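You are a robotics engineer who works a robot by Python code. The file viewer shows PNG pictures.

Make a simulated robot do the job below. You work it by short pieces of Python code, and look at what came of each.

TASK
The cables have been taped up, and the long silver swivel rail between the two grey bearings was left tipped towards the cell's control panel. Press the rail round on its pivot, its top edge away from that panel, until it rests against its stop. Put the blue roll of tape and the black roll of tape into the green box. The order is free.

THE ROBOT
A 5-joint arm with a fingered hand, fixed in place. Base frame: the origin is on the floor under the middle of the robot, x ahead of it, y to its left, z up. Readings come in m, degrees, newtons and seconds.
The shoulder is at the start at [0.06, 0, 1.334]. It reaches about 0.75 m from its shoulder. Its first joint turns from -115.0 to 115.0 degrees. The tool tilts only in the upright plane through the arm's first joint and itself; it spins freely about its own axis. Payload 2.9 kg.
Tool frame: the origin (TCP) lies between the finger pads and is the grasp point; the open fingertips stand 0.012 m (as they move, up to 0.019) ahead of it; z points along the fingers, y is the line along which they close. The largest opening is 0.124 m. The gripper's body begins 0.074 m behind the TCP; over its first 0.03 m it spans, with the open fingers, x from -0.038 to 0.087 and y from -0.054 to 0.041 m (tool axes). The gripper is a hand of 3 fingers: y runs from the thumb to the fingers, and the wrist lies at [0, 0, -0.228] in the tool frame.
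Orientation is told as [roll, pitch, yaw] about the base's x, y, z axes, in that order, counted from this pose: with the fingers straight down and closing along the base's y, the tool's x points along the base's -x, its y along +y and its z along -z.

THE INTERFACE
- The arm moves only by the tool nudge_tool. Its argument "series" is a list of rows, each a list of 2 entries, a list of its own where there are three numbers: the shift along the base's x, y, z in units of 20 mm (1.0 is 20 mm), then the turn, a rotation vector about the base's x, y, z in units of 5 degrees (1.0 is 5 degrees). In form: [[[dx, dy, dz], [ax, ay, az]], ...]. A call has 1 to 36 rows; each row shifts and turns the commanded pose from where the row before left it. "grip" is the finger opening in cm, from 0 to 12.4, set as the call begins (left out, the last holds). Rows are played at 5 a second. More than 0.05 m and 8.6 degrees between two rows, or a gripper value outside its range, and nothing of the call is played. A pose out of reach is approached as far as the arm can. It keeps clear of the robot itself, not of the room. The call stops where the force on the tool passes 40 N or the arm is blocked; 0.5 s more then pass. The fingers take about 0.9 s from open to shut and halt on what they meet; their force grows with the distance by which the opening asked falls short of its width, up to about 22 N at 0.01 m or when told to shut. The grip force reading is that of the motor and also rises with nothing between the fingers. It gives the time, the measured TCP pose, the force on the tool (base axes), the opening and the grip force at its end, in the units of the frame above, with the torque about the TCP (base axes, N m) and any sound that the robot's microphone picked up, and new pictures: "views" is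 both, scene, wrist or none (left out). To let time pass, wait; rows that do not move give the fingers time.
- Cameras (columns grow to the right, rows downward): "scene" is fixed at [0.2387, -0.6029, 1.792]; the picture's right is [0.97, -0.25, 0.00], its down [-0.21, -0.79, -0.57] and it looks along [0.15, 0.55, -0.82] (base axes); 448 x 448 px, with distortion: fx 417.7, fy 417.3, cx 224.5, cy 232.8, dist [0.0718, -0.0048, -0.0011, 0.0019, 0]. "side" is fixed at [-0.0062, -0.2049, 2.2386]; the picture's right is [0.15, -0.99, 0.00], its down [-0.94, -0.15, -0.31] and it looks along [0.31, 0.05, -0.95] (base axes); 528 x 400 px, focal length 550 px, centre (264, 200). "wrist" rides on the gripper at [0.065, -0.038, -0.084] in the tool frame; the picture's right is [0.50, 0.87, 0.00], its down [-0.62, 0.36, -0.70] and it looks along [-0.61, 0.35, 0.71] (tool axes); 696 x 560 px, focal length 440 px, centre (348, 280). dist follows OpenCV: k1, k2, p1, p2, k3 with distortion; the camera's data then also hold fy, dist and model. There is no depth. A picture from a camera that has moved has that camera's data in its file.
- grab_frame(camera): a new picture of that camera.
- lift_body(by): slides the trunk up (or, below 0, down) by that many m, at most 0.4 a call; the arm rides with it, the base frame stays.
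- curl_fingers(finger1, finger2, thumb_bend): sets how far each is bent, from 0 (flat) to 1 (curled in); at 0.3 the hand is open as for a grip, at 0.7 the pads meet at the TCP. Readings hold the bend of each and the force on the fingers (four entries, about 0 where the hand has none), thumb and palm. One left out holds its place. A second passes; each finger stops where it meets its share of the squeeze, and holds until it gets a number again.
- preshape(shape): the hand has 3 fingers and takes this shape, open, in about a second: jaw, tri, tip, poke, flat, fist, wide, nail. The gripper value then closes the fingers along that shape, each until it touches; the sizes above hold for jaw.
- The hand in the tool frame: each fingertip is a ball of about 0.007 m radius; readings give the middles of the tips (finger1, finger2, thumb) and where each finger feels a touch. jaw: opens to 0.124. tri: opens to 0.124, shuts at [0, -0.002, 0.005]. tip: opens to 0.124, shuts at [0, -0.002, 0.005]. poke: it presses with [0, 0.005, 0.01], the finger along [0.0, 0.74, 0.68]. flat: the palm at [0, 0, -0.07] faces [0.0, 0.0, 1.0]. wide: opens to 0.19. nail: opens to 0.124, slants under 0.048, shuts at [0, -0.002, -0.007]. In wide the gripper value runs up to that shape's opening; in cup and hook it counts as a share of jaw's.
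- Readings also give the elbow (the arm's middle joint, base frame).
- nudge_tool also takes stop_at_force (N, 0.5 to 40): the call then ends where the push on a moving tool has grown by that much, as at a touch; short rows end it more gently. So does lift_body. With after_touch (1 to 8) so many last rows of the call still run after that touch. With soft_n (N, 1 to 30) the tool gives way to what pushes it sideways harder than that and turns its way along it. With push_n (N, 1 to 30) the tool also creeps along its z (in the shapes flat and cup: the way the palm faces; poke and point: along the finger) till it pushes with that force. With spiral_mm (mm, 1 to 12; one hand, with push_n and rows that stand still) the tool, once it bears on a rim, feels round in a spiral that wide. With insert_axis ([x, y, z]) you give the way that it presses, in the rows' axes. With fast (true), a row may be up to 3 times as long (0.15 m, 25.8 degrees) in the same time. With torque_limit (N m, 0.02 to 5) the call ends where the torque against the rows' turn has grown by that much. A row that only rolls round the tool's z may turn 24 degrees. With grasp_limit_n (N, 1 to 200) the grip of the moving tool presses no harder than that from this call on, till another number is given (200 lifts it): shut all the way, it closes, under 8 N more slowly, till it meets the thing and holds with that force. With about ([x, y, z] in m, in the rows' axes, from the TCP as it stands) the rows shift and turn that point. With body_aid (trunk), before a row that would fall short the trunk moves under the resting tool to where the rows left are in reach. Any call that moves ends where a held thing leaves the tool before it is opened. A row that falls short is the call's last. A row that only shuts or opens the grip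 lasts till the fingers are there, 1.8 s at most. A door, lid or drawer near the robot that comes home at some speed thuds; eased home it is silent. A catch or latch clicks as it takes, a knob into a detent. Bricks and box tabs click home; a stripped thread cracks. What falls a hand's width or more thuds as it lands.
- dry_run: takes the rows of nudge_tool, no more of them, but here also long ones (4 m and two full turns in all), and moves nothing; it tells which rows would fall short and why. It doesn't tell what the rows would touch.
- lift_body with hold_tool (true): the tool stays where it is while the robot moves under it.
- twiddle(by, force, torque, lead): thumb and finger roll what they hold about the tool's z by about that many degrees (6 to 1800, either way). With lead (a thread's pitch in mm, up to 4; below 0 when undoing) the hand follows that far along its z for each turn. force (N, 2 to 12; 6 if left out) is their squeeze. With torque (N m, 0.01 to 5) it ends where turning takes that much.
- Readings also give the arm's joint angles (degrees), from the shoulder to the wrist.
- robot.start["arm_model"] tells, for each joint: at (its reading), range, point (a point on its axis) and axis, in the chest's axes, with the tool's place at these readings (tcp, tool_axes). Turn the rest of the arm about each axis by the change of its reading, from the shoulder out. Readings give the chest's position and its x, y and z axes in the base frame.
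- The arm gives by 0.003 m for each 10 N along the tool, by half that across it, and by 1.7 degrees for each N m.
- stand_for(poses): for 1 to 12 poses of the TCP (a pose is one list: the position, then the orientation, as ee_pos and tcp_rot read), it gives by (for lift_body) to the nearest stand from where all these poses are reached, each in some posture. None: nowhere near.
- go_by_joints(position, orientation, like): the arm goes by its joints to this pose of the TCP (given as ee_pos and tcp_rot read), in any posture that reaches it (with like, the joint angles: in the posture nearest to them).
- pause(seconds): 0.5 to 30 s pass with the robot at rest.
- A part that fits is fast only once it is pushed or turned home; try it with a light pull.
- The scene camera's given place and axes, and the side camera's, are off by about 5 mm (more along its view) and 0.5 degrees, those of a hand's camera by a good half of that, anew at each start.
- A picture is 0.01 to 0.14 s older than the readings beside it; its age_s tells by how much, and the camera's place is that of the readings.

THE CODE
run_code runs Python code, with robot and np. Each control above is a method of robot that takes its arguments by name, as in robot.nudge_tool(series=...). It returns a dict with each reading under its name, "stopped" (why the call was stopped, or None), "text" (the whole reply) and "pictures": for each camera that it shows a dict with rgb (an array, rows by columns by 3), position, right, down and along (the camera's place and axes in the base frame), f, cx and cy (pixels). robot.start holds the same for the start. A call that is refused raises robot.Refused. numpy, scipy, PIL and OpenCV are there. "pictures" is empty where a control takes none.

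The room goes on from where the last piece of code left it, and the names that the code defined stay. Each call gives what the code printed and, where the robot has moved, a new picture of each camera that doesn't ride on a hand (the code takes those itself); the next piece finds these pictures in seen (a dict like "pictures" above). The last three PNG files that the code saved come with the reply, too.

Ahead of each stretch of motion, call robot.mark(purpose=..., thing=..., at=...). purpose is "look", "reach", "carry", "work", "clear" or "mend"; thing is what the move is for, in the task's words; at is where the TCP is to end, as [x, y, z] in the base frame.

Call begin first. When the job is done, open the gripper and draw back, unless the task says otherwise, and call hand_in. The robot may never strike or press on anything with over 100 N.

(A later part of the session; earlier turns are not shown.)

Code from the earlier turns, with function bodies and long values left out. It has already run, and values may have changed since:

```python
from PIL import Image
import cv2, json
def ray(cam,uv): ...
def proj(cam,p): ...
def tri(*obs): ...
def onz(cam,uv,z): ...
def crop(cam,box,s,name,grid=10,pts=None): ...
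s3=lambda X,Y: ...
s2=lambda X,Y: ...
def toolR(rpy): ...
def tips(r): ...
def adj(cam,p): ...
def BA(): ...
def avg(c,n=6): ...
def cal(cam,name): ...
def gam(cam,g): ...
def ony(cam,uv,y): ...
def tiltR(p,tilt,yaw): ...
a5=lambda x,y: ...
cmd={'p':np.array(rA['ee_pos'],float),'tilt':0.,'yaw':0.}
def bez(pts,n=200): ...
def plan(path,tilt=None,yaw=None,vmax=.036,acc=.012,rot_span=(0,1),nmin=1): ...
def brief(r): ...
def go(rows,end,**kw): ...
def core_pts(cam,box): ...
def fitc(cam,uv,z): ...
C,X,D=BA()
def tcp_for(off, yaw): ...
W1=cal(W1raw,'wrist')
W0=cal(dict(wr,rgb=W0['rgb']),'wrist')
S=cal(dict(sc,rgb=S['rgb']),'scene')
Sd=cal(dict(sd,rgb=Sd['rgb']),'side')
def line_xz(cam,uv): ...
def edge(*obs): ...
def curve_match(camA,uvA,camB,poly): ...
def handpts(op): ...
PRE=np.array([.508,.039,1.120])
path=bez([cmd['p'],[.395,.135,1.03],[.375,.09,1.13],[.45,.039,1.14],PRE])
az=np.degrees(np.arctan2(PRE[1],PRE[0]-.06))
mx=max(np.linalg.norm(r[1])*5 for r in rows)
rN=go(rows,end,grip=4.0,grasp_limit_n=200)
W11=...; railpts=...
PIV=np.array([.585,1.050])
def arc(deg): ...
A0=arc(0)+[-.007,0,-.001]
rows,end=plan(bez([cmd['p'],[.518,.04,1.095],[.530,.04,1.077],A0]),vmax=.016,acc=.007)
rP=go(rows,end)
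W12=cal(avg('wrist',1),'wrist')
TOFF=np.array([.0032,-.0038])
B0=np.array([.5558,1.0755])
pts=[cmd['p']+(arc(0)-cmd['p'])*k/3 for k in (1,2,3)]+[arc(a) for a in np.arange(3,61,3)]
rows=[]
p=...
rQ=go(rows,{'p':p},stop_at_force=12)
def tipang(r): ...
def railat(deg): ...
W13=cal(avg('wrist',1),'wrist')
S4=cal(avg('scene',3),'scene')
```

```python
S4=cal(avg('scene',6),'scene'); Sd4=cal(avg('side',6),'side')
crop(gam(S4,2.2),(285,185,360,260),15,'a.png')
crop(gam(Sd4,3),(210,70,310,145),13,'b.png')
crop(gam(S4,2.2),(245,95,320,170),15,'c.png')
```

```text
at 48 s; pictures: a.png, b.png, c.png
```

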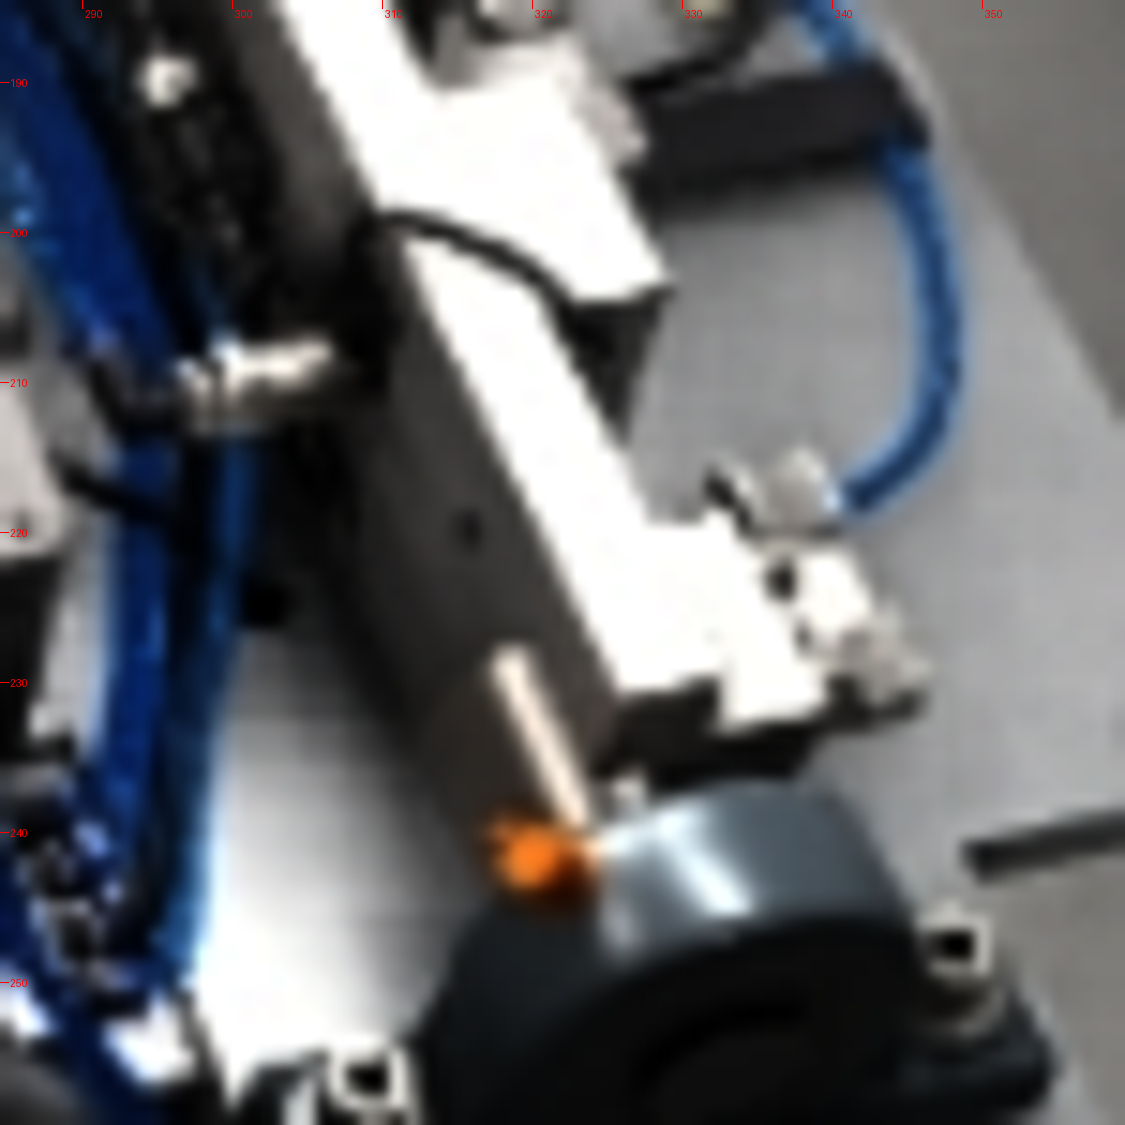

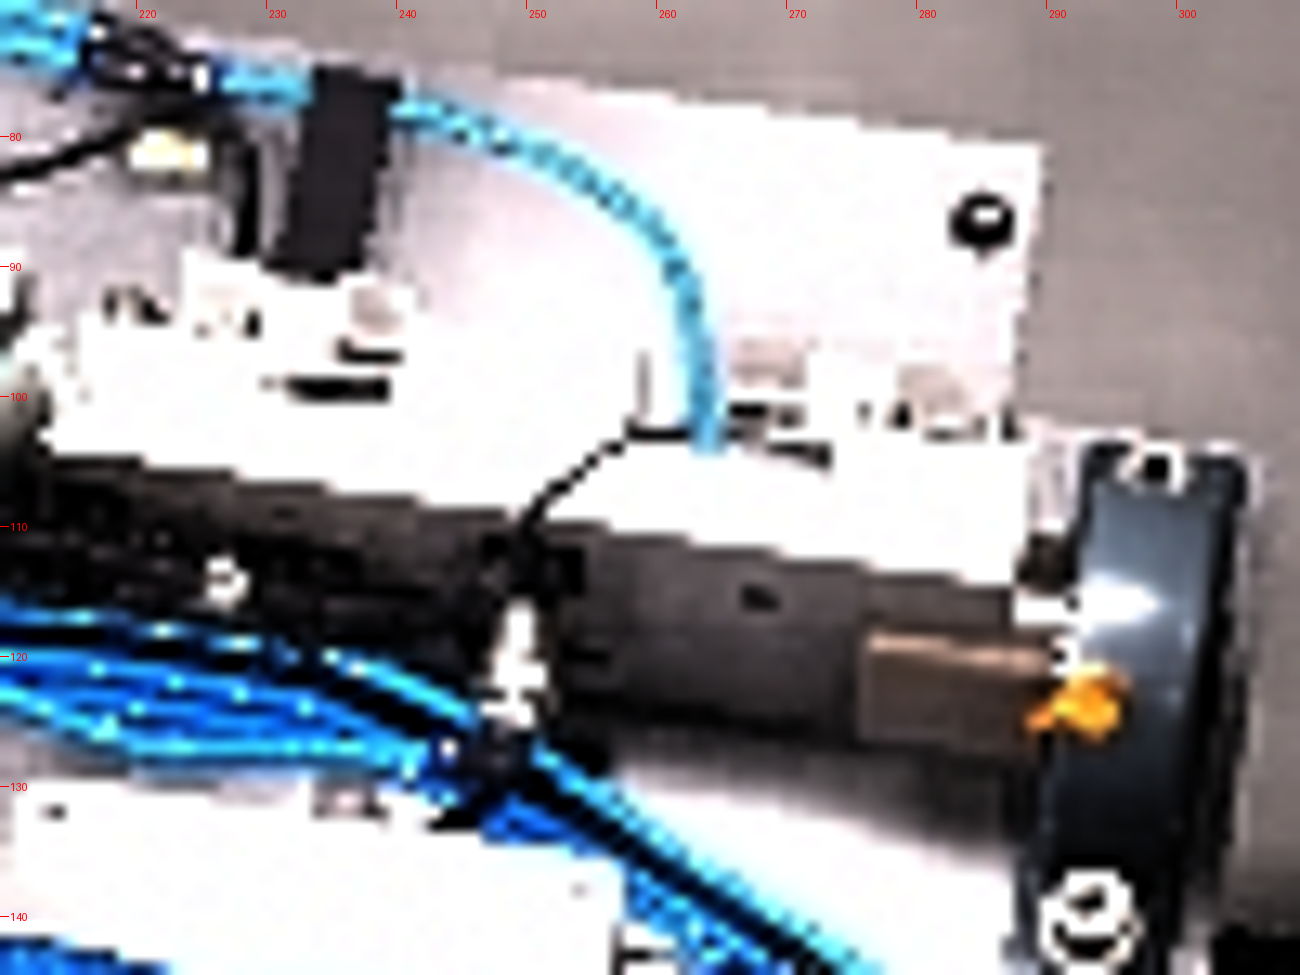

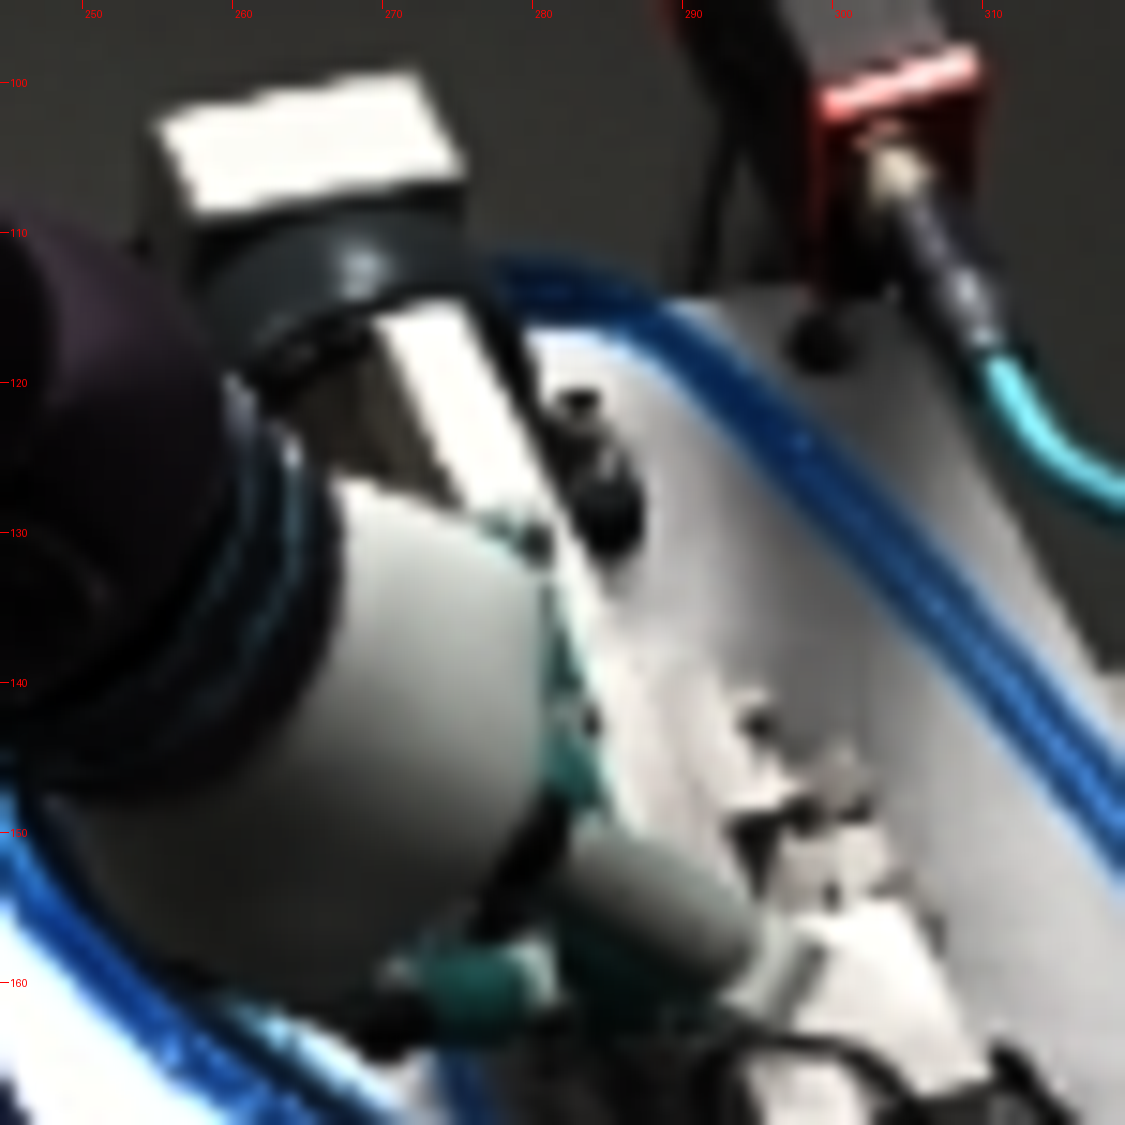

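```python
print('near front top now',tri((S4,(325.6,230.8)),(Sd4,(287.6,114.6))),' before',tri((S,(316.8,235.3)),(Sd,(286.3,123.5))))
print('near back top now',ony(S4,(332.6,229.6),-.176))
print('far front/back',ony(S4,(269.3,115.7),.193),ony(S4,(275.3,114.3),.193))
print('front top',edge((S4,(325.6,230.8)),(S4,(269.3,115.7)),(Sd4,(262,111.3)),(W13,(540,102)),(W13,(440,206))))
print('blockD side edge',ony(S4,(329.2,203.7),-.11),ony(S4,(326.3,214),-.11))
print('bearing mid x',(X['bnl'][0]+X['bnr'][0])/2)
```

```text
near front top now (array([ 0.5765, -0.1759,  1.095 ]), [array([ 0., -0.]), array([-0.,  0.])])  before (array([ 0.559 , -0.1759,  1.0848]), [array([-0.1,  0.1]), array([ 0. , -0.1])])
near back top now [ 0.5921 -0.176   1.0939]
far front/back [0.5767 0.193  1.0952] [0.5925 0.193  1.0963]
front top (array([0.5772, 1.0931]), array([-0.0002, -0.0004,  0.0007, -0.0002,  0.0002]))
blockD side edge [ 0.6127 -0.11    1.0934] [ 0.6145 -0.11    1.0561]
bearing mid x 0.5859628535302206
at 48 s; pictures: none, as the robot has not moved
```

```python
rows=[[[.8/20,0,-.45/20],[0,0,0]]]*9+[[[0,0,0],[0,0,0]]]*2
robot.mark(purpose='work',thing='long silver swivel rail',at=[.570,.041,1.087])
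rR=robot.nudge_tool(series=rows,stop_at_force=12); print(rR['text'])
print(tipang(rR))
W14=cal(avg('wrist',1),'wrist'); S5=cal(avg('scene',6),'scene'); Sd5=cal(avg('side',6),'side')
crop(W14,(0,0,696,560),2,'a.png',grid=50,pts=railat(27))
crop(gam(S5,2.2),(285,185,360,260),15,'b.png')
def shift(a,b,box):
    A=cv2.cvtColor(a['rgb'],cv2.COLOR_RGB2GRAY)[box[1]:box[3],box[0]:box[2]].astype(np.float32);B=cv2.cvtColor(b['rgb'],cv2.COLOR_RGB2GRAY)[box[1]:box[3],box[0]:box[2]].astype(np.float32)
    w=np.eye(2,3,dtype=np.float32); cc,w=cv2.findTransformECC(A,B,w,cv2.MOTION_TRANSLATION); return round(cc,4),w[:,2].round(2)
print('rail px shift',shift(S4,S5,(310,188,336,232)),'gripper',shift(S4,S5,(330,213,348,234)),'fixed',shift(S4,S5,(340,228,375,260)))
```

```text
t: 49.9
ee_pos: [0.5685, 0.0397, 1.0892]
tcp_rot: [39.6, -0.5, -85.3]
ft_force: [-11.0, -0.2, 3.7]
mean force: [-10.66, 0.27, 4.08]
ft_torque: [0.0, 0.09, -0.03]
gripper_width: 0.0
finger_force: 0.0
shape: poke
bend: [0.78, 0.78, 0.88]
finger forces: [0.0, 0.0, 0.1, 0.0, 11.3, 0.0]
fingertips: [[0.0134, 0.0075, -0.0274], [-0.0146, 0.008, -0.0283], [0.0003, -0.0006, 0.0058]]
touch: [-, -, [-0.0039, 0.0004, 0.0137]]
joint angles: [-4.3, 27.6, 0.0, 98.6, 0.0, 14.2, -0.6]
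elbow: [0.2252, 0.0135, 1.3701]
joints allow a turn about the tool's z of: [170.0, -170.0]
trunk travel left (down, up): [-0.667, 0.323]
chest position: [-0.0022, 0.0019, 1.1249]
chest axes: [[1.0, 0.0001, 0.0025], [-0.0001, 1.0, -0.0013], [-0.0025, 0.0013, 1.0]]
(array([0.5717, 0.0402, 1.0843]), np.float64(27.7), np.float64(0.0368))
rail px shift (0.9986, array([ 0.02, -0.05], dtype=float32)) gripper (0.9911, array([-0.06,  0.09], dtype=float32)) fixed (0.9991, array([0.01, 0.01], dtype=float32))
at 50 s; pictures: scene, side, a.png, b.png
```

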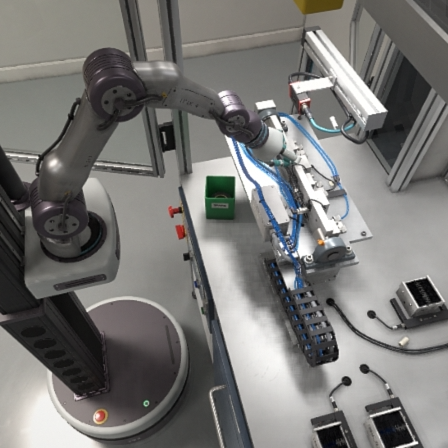

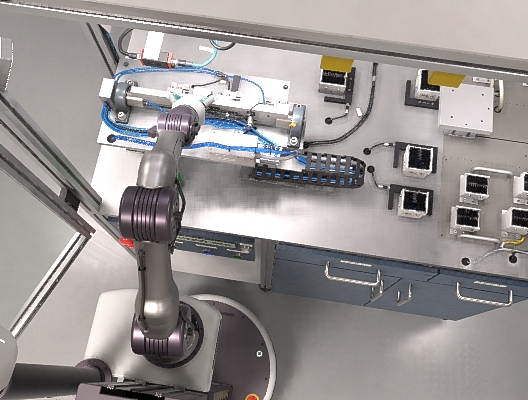

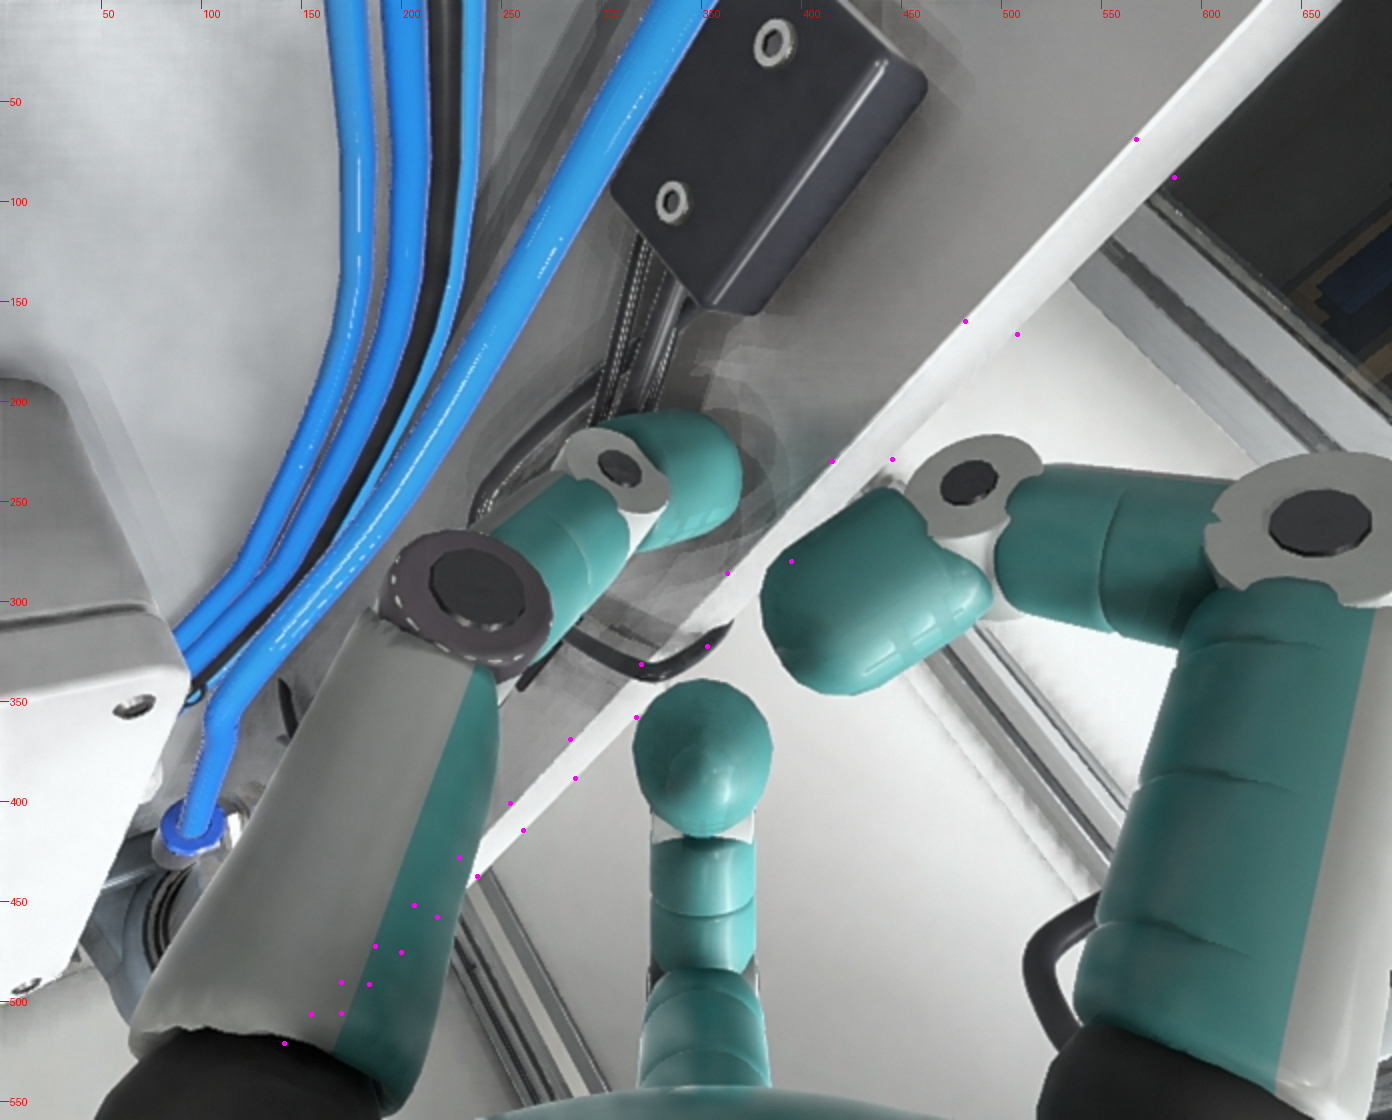

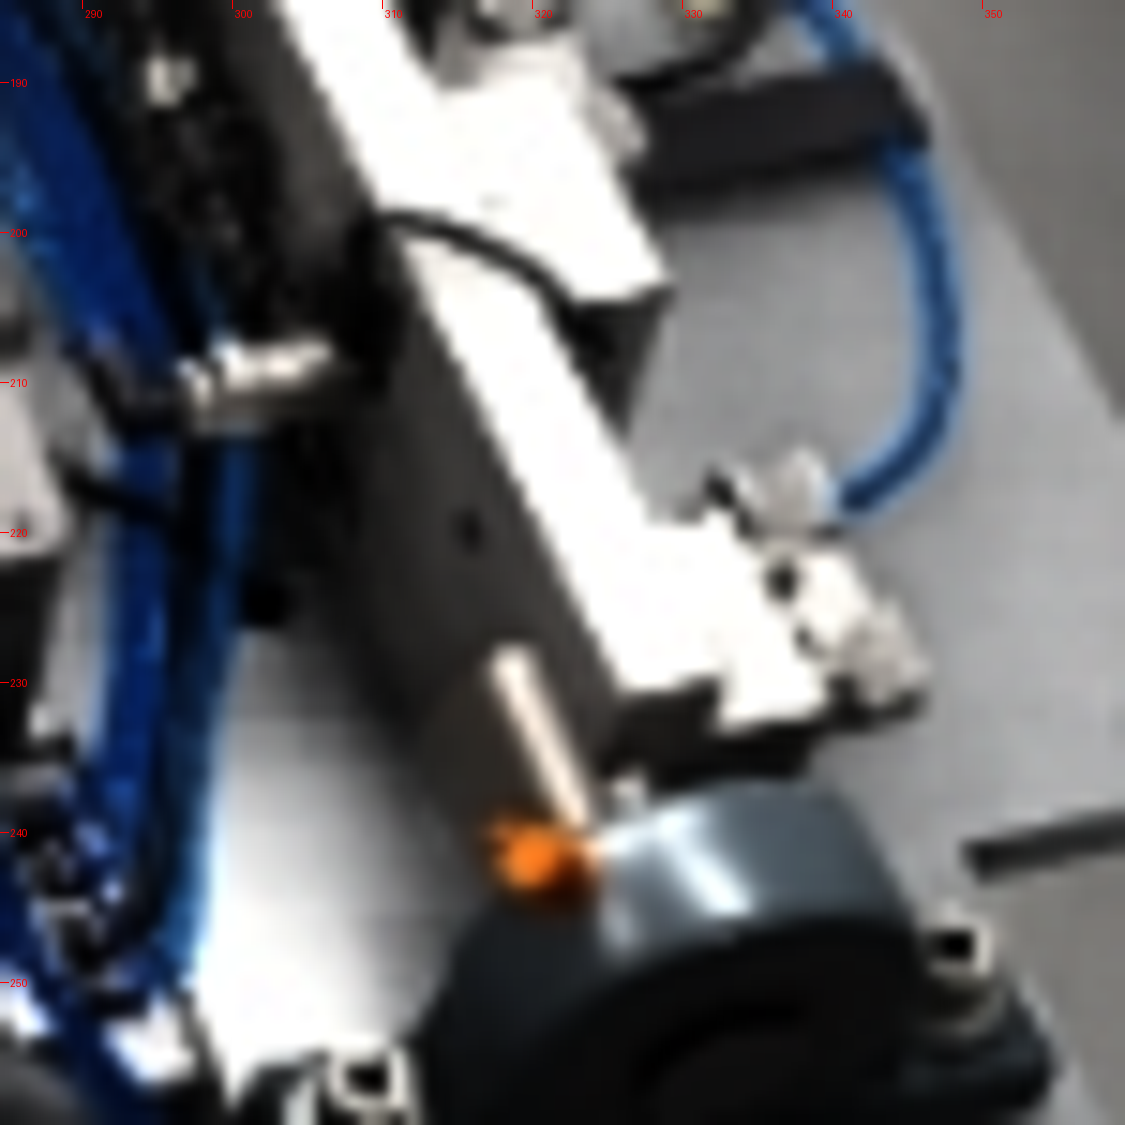

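```python
rows=[[[.8/20,0,.1/20],[0,0,0]]]*7+[[[0,0,0],[0,0,0]]]*2
rS=robot.nudge_tool(series=rows,stop_at_force=9); print(rS['text'])
print(tipang(rS))
S6=cal(avg('scene',6),'scene')
print('rail px shift',shift(S4,S6,(310,188,336,232)),'gripper',shift(S4,S6,(330,213,348,234)),'fixed',shift(S4,S6,(340,228,375,260)))
```

```text
t: 51.8
ee_pos: [0.5681, 0.0393, 1.0877]
tcp_rot: [38.9, -0.5, -85.2]
ft_force: [-10.8, 1.1, -0.9]
ft_torque: [0.01, 0.08, -0.03]
gripper_width: 0.0
finger_force: 0.1
shape: poke
bend: [0.78, 0.78, 0.89]
finger forces: [0.0, 0.0, 0.1, 0.0, 10.5, 0.1]
fingertips: [[0.0134, 0.0075, -0.0274], [-0.0146, 0.008, -0.0283], [-0.0004, 0.0001, 0.0051]]
touch: [-, -, [-0.004, 0.0009, 0.0125]]
joint angles: [-4.3, 27.6, 0.0, 98.3, 0.0, 15.2, -0.6]
elbow: [0.223, 0.0128, 1.3693]
joints allow a turn about the tool's z of: [170.0, -170.0]
trunk travel left (down, up): [-0.667, 0.323]
chest position: [-0.0033, 0.0013, 1.1256]
chest axes: [[1.0, 0.0, 0.0018], [0.0, 1.0, -0.0015], [-0.0018, 0.0015, 1.0]]
stopped in row 7: the force on the tool changed by as much as was asked; the commanded pose now lies on the row's line, as far along as the tool got
(array([0.5714, 0.0391, 1.0838]), np.float64(27.0), np.float64(0.0364))
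rail px shift (0.9982, array([ 0.03, -0.05], dtype=float32)) gripper (0.9908, array([-0.05,  0.1 ], dtype=float32)) fixed (0.9987, array([ 0.06, -0.02], dtype=float32))
at 52 s; pictures: scene, side
```

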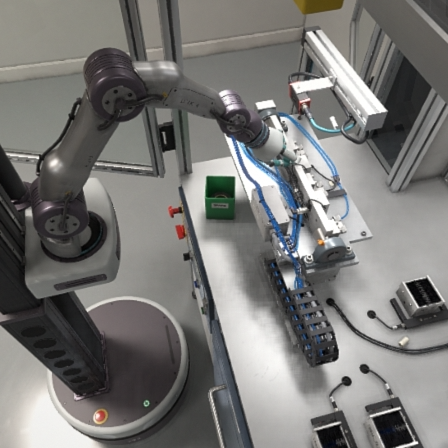

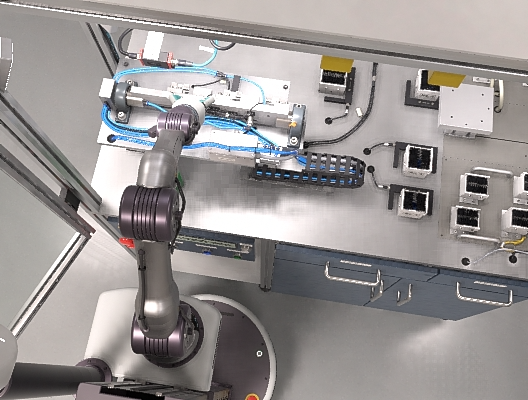

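```python
cmd['p']=np.array([.5710,.040,1.0870])
END=np.array([.44,.040,1.18])
rows,end=plan(bez([cmd['p'],[.53,.04,1.095],[.48,.04,1.135],END]),vmax=.03,acc=.008)
d=robot.dry_run(series=rows); print(d['text'])
robot.mark(purpose='clear',thing='long silver swivel rail',at=END.tolist())
rT=go(rows,end)
rU=robot.preshape(shape='jaw'); brief(rU)
S7=cal(avg('scene',6),'scene'); Sd7=cal(avg('side',6),'side'); W15=cal(avg('wrist',1),'wrist')
print('rail px shift',shift(S6,S7,(310,188,336,232)),'gripper',shift(S6,S7,(330,213,348,234)),'fixed',shift(S6,S7,(340,228,375,260)),'box',shift(S,S7,(200,199,240,224)))
crop(S7,(160,80,400,300),5,'a.png')
crop(W15,(0,0,696,560),2,'b.png',grid=50)
df=np.abs(S7['rgb'].astype(int)-S['rgb'].astype(int)).sum(2).clip(0,255).astype(np.uint8)
Image.fromarray(df).resize((896,896)).save('c.png')
```

```text
every row is in reach
fingertips at the last pose, as now bent (base frame): [[0.43, 0.052, 1.205], [0.432, 0.024, 1.205], [0.446, 0.04, 1.175]]
{'stopped': None, 't': 54.8, 'ee_pos': [0.4423, 0.0405, 1.1787], 'tcp_rot': [39.9, 0.5, -84.8], 'ft_force': [-0.7, 0.4, 0.0], 'ft_torque': [0.01, 0.01, 0.0], 'gripper_width': 0.0, 'finger_force': 0.0, 'bend': [0.78, 0.78, 0.9], 'finger forces': [0.0, 0.1, 0.1, 0.1, 0.0, 0.0], 'fingertips': [[0.0134, 0.0075, -0.0274], [-0.0146, 0.008, -0.0283], [-0.0004, 0.0001, 0.0051]], 'joint angles': [-5.9, -2.6, 0.0, 118.0, 0.0, 24.6, 1.0]}
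["joints allow a turn about the tool's z of: [170.0, -170.0]", 'chest position: [0.0, 0.0017, 1.125]']
{'stopped': None, 't': 55.7, 'ee_pos': [0.4422, 0.0406, 1.1788], 'tcp_rot': [39.9, 0.6, -84.8], 'ft_force': [-0.5, 0.0, 0.4], 'ft_torque': [0.03, -0.01, -0.05], 'gripper_width': 0.1223, 'finger_force': 0.1, 'bend': [0.32, 0.32, 0.31], 'finger forces': [0.1, 0.1, 0.1, 0.0, 0.0, 0.0], 'fingertips': [[0.0578, 0.0333, 0.0061], [-0.0569, 0.0329, 0.0062], [0.0, -0.0647, 0.0067]], 'joint angles': [-5.9, -2.6, 0.0, 118.0, 0.0, 24.6, 1.0]}
['chest position: [-0.0002, 0.0017, 1.125]']
rail px shift (0.9973, array([-0.05, -0.01], dtype=float32)) gripper (0.9971, array([0.02, 0.03], dtype=float32)) fixed (0.9993, array([-0.03,  0.02], dtype=float32)) box (0.9943, array([ 0.1 , -0.17], dtype=float32))
at 56 s; pictures: scene, side, a.png, b.png, c.png
```

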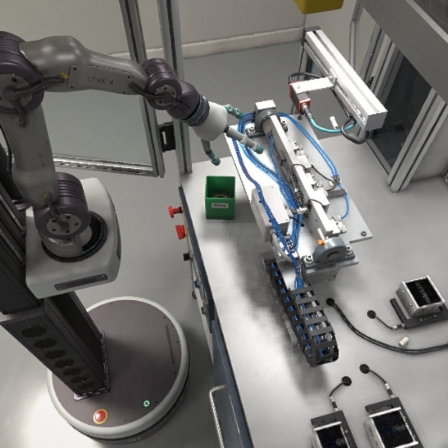

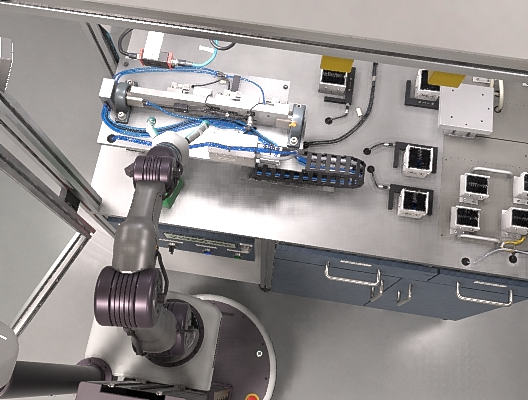

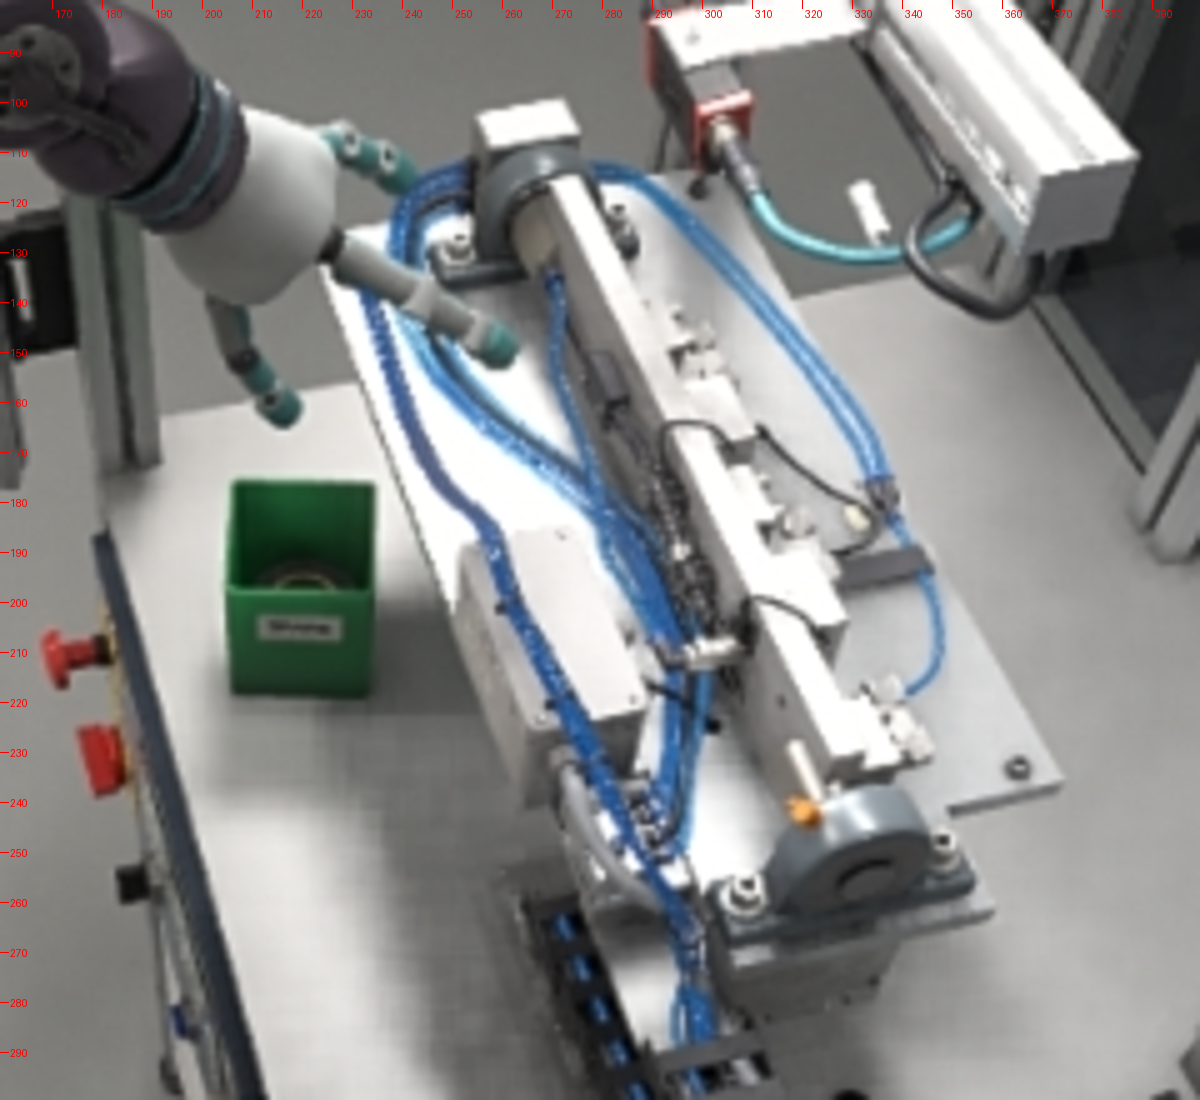

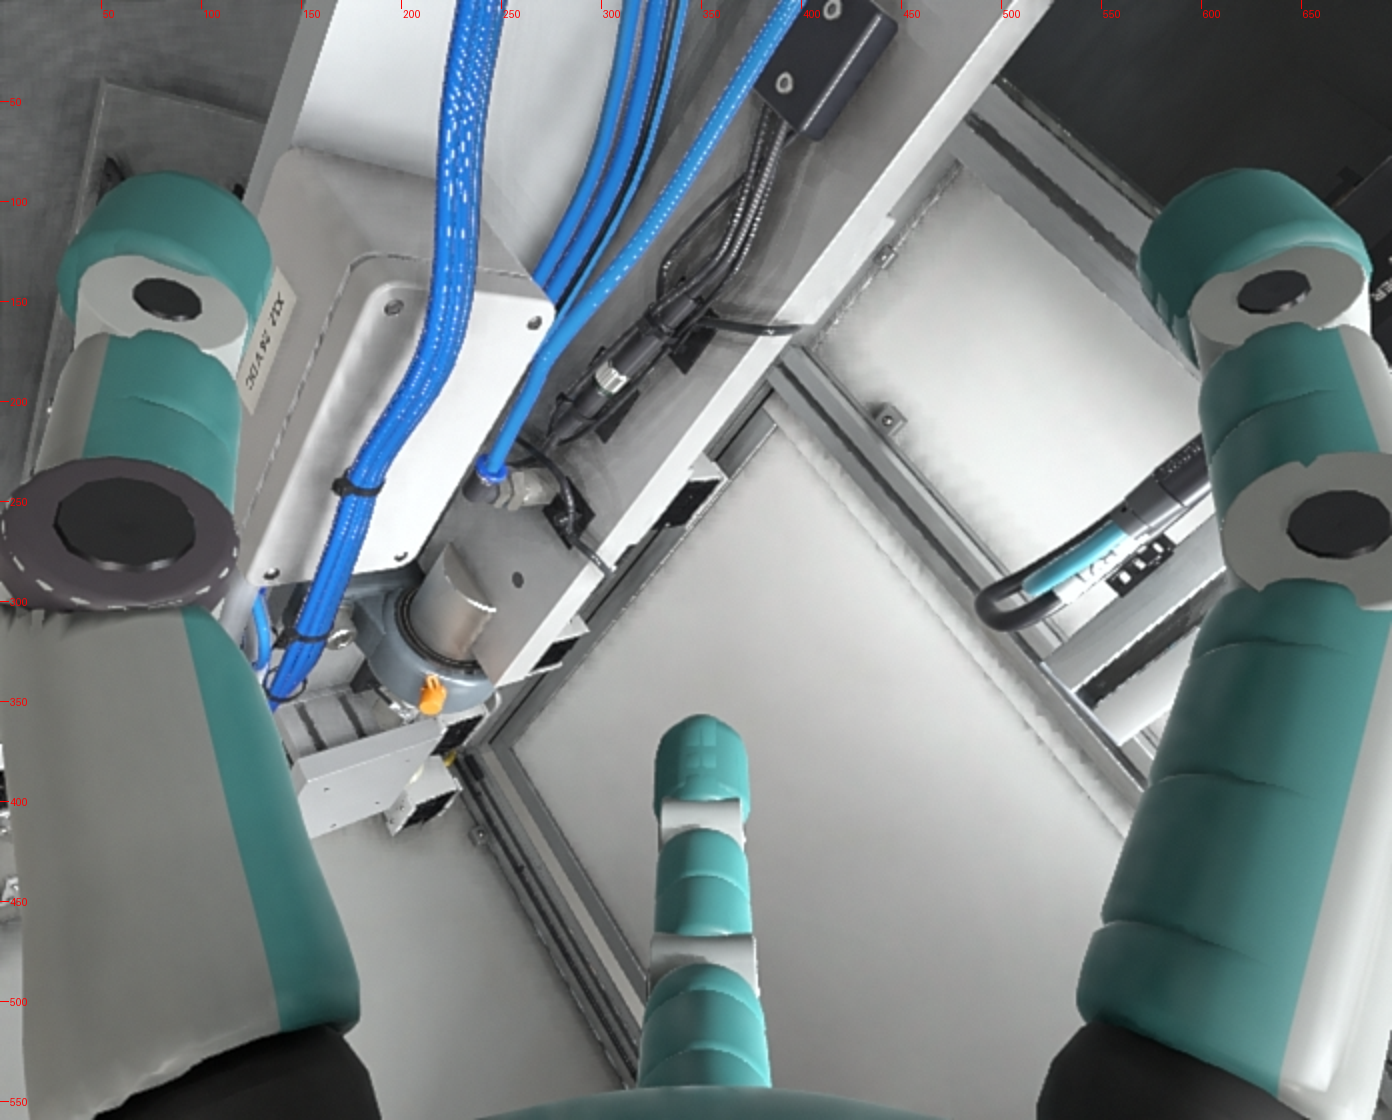

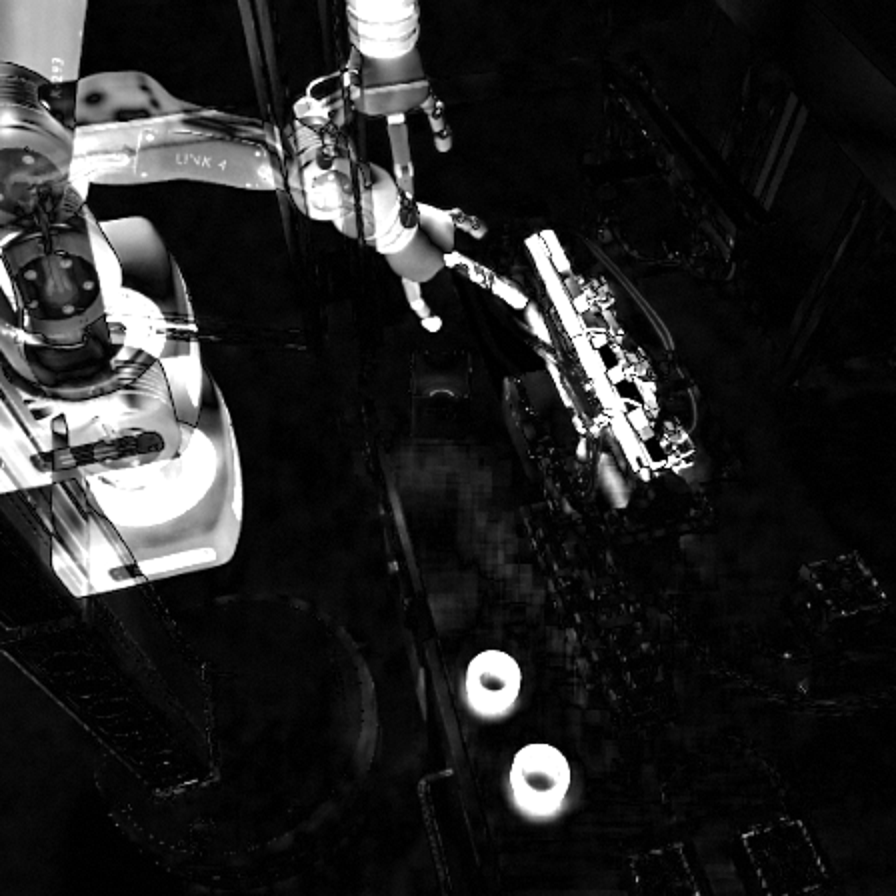

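Request:
hand_in()

```text
Handed in.
```

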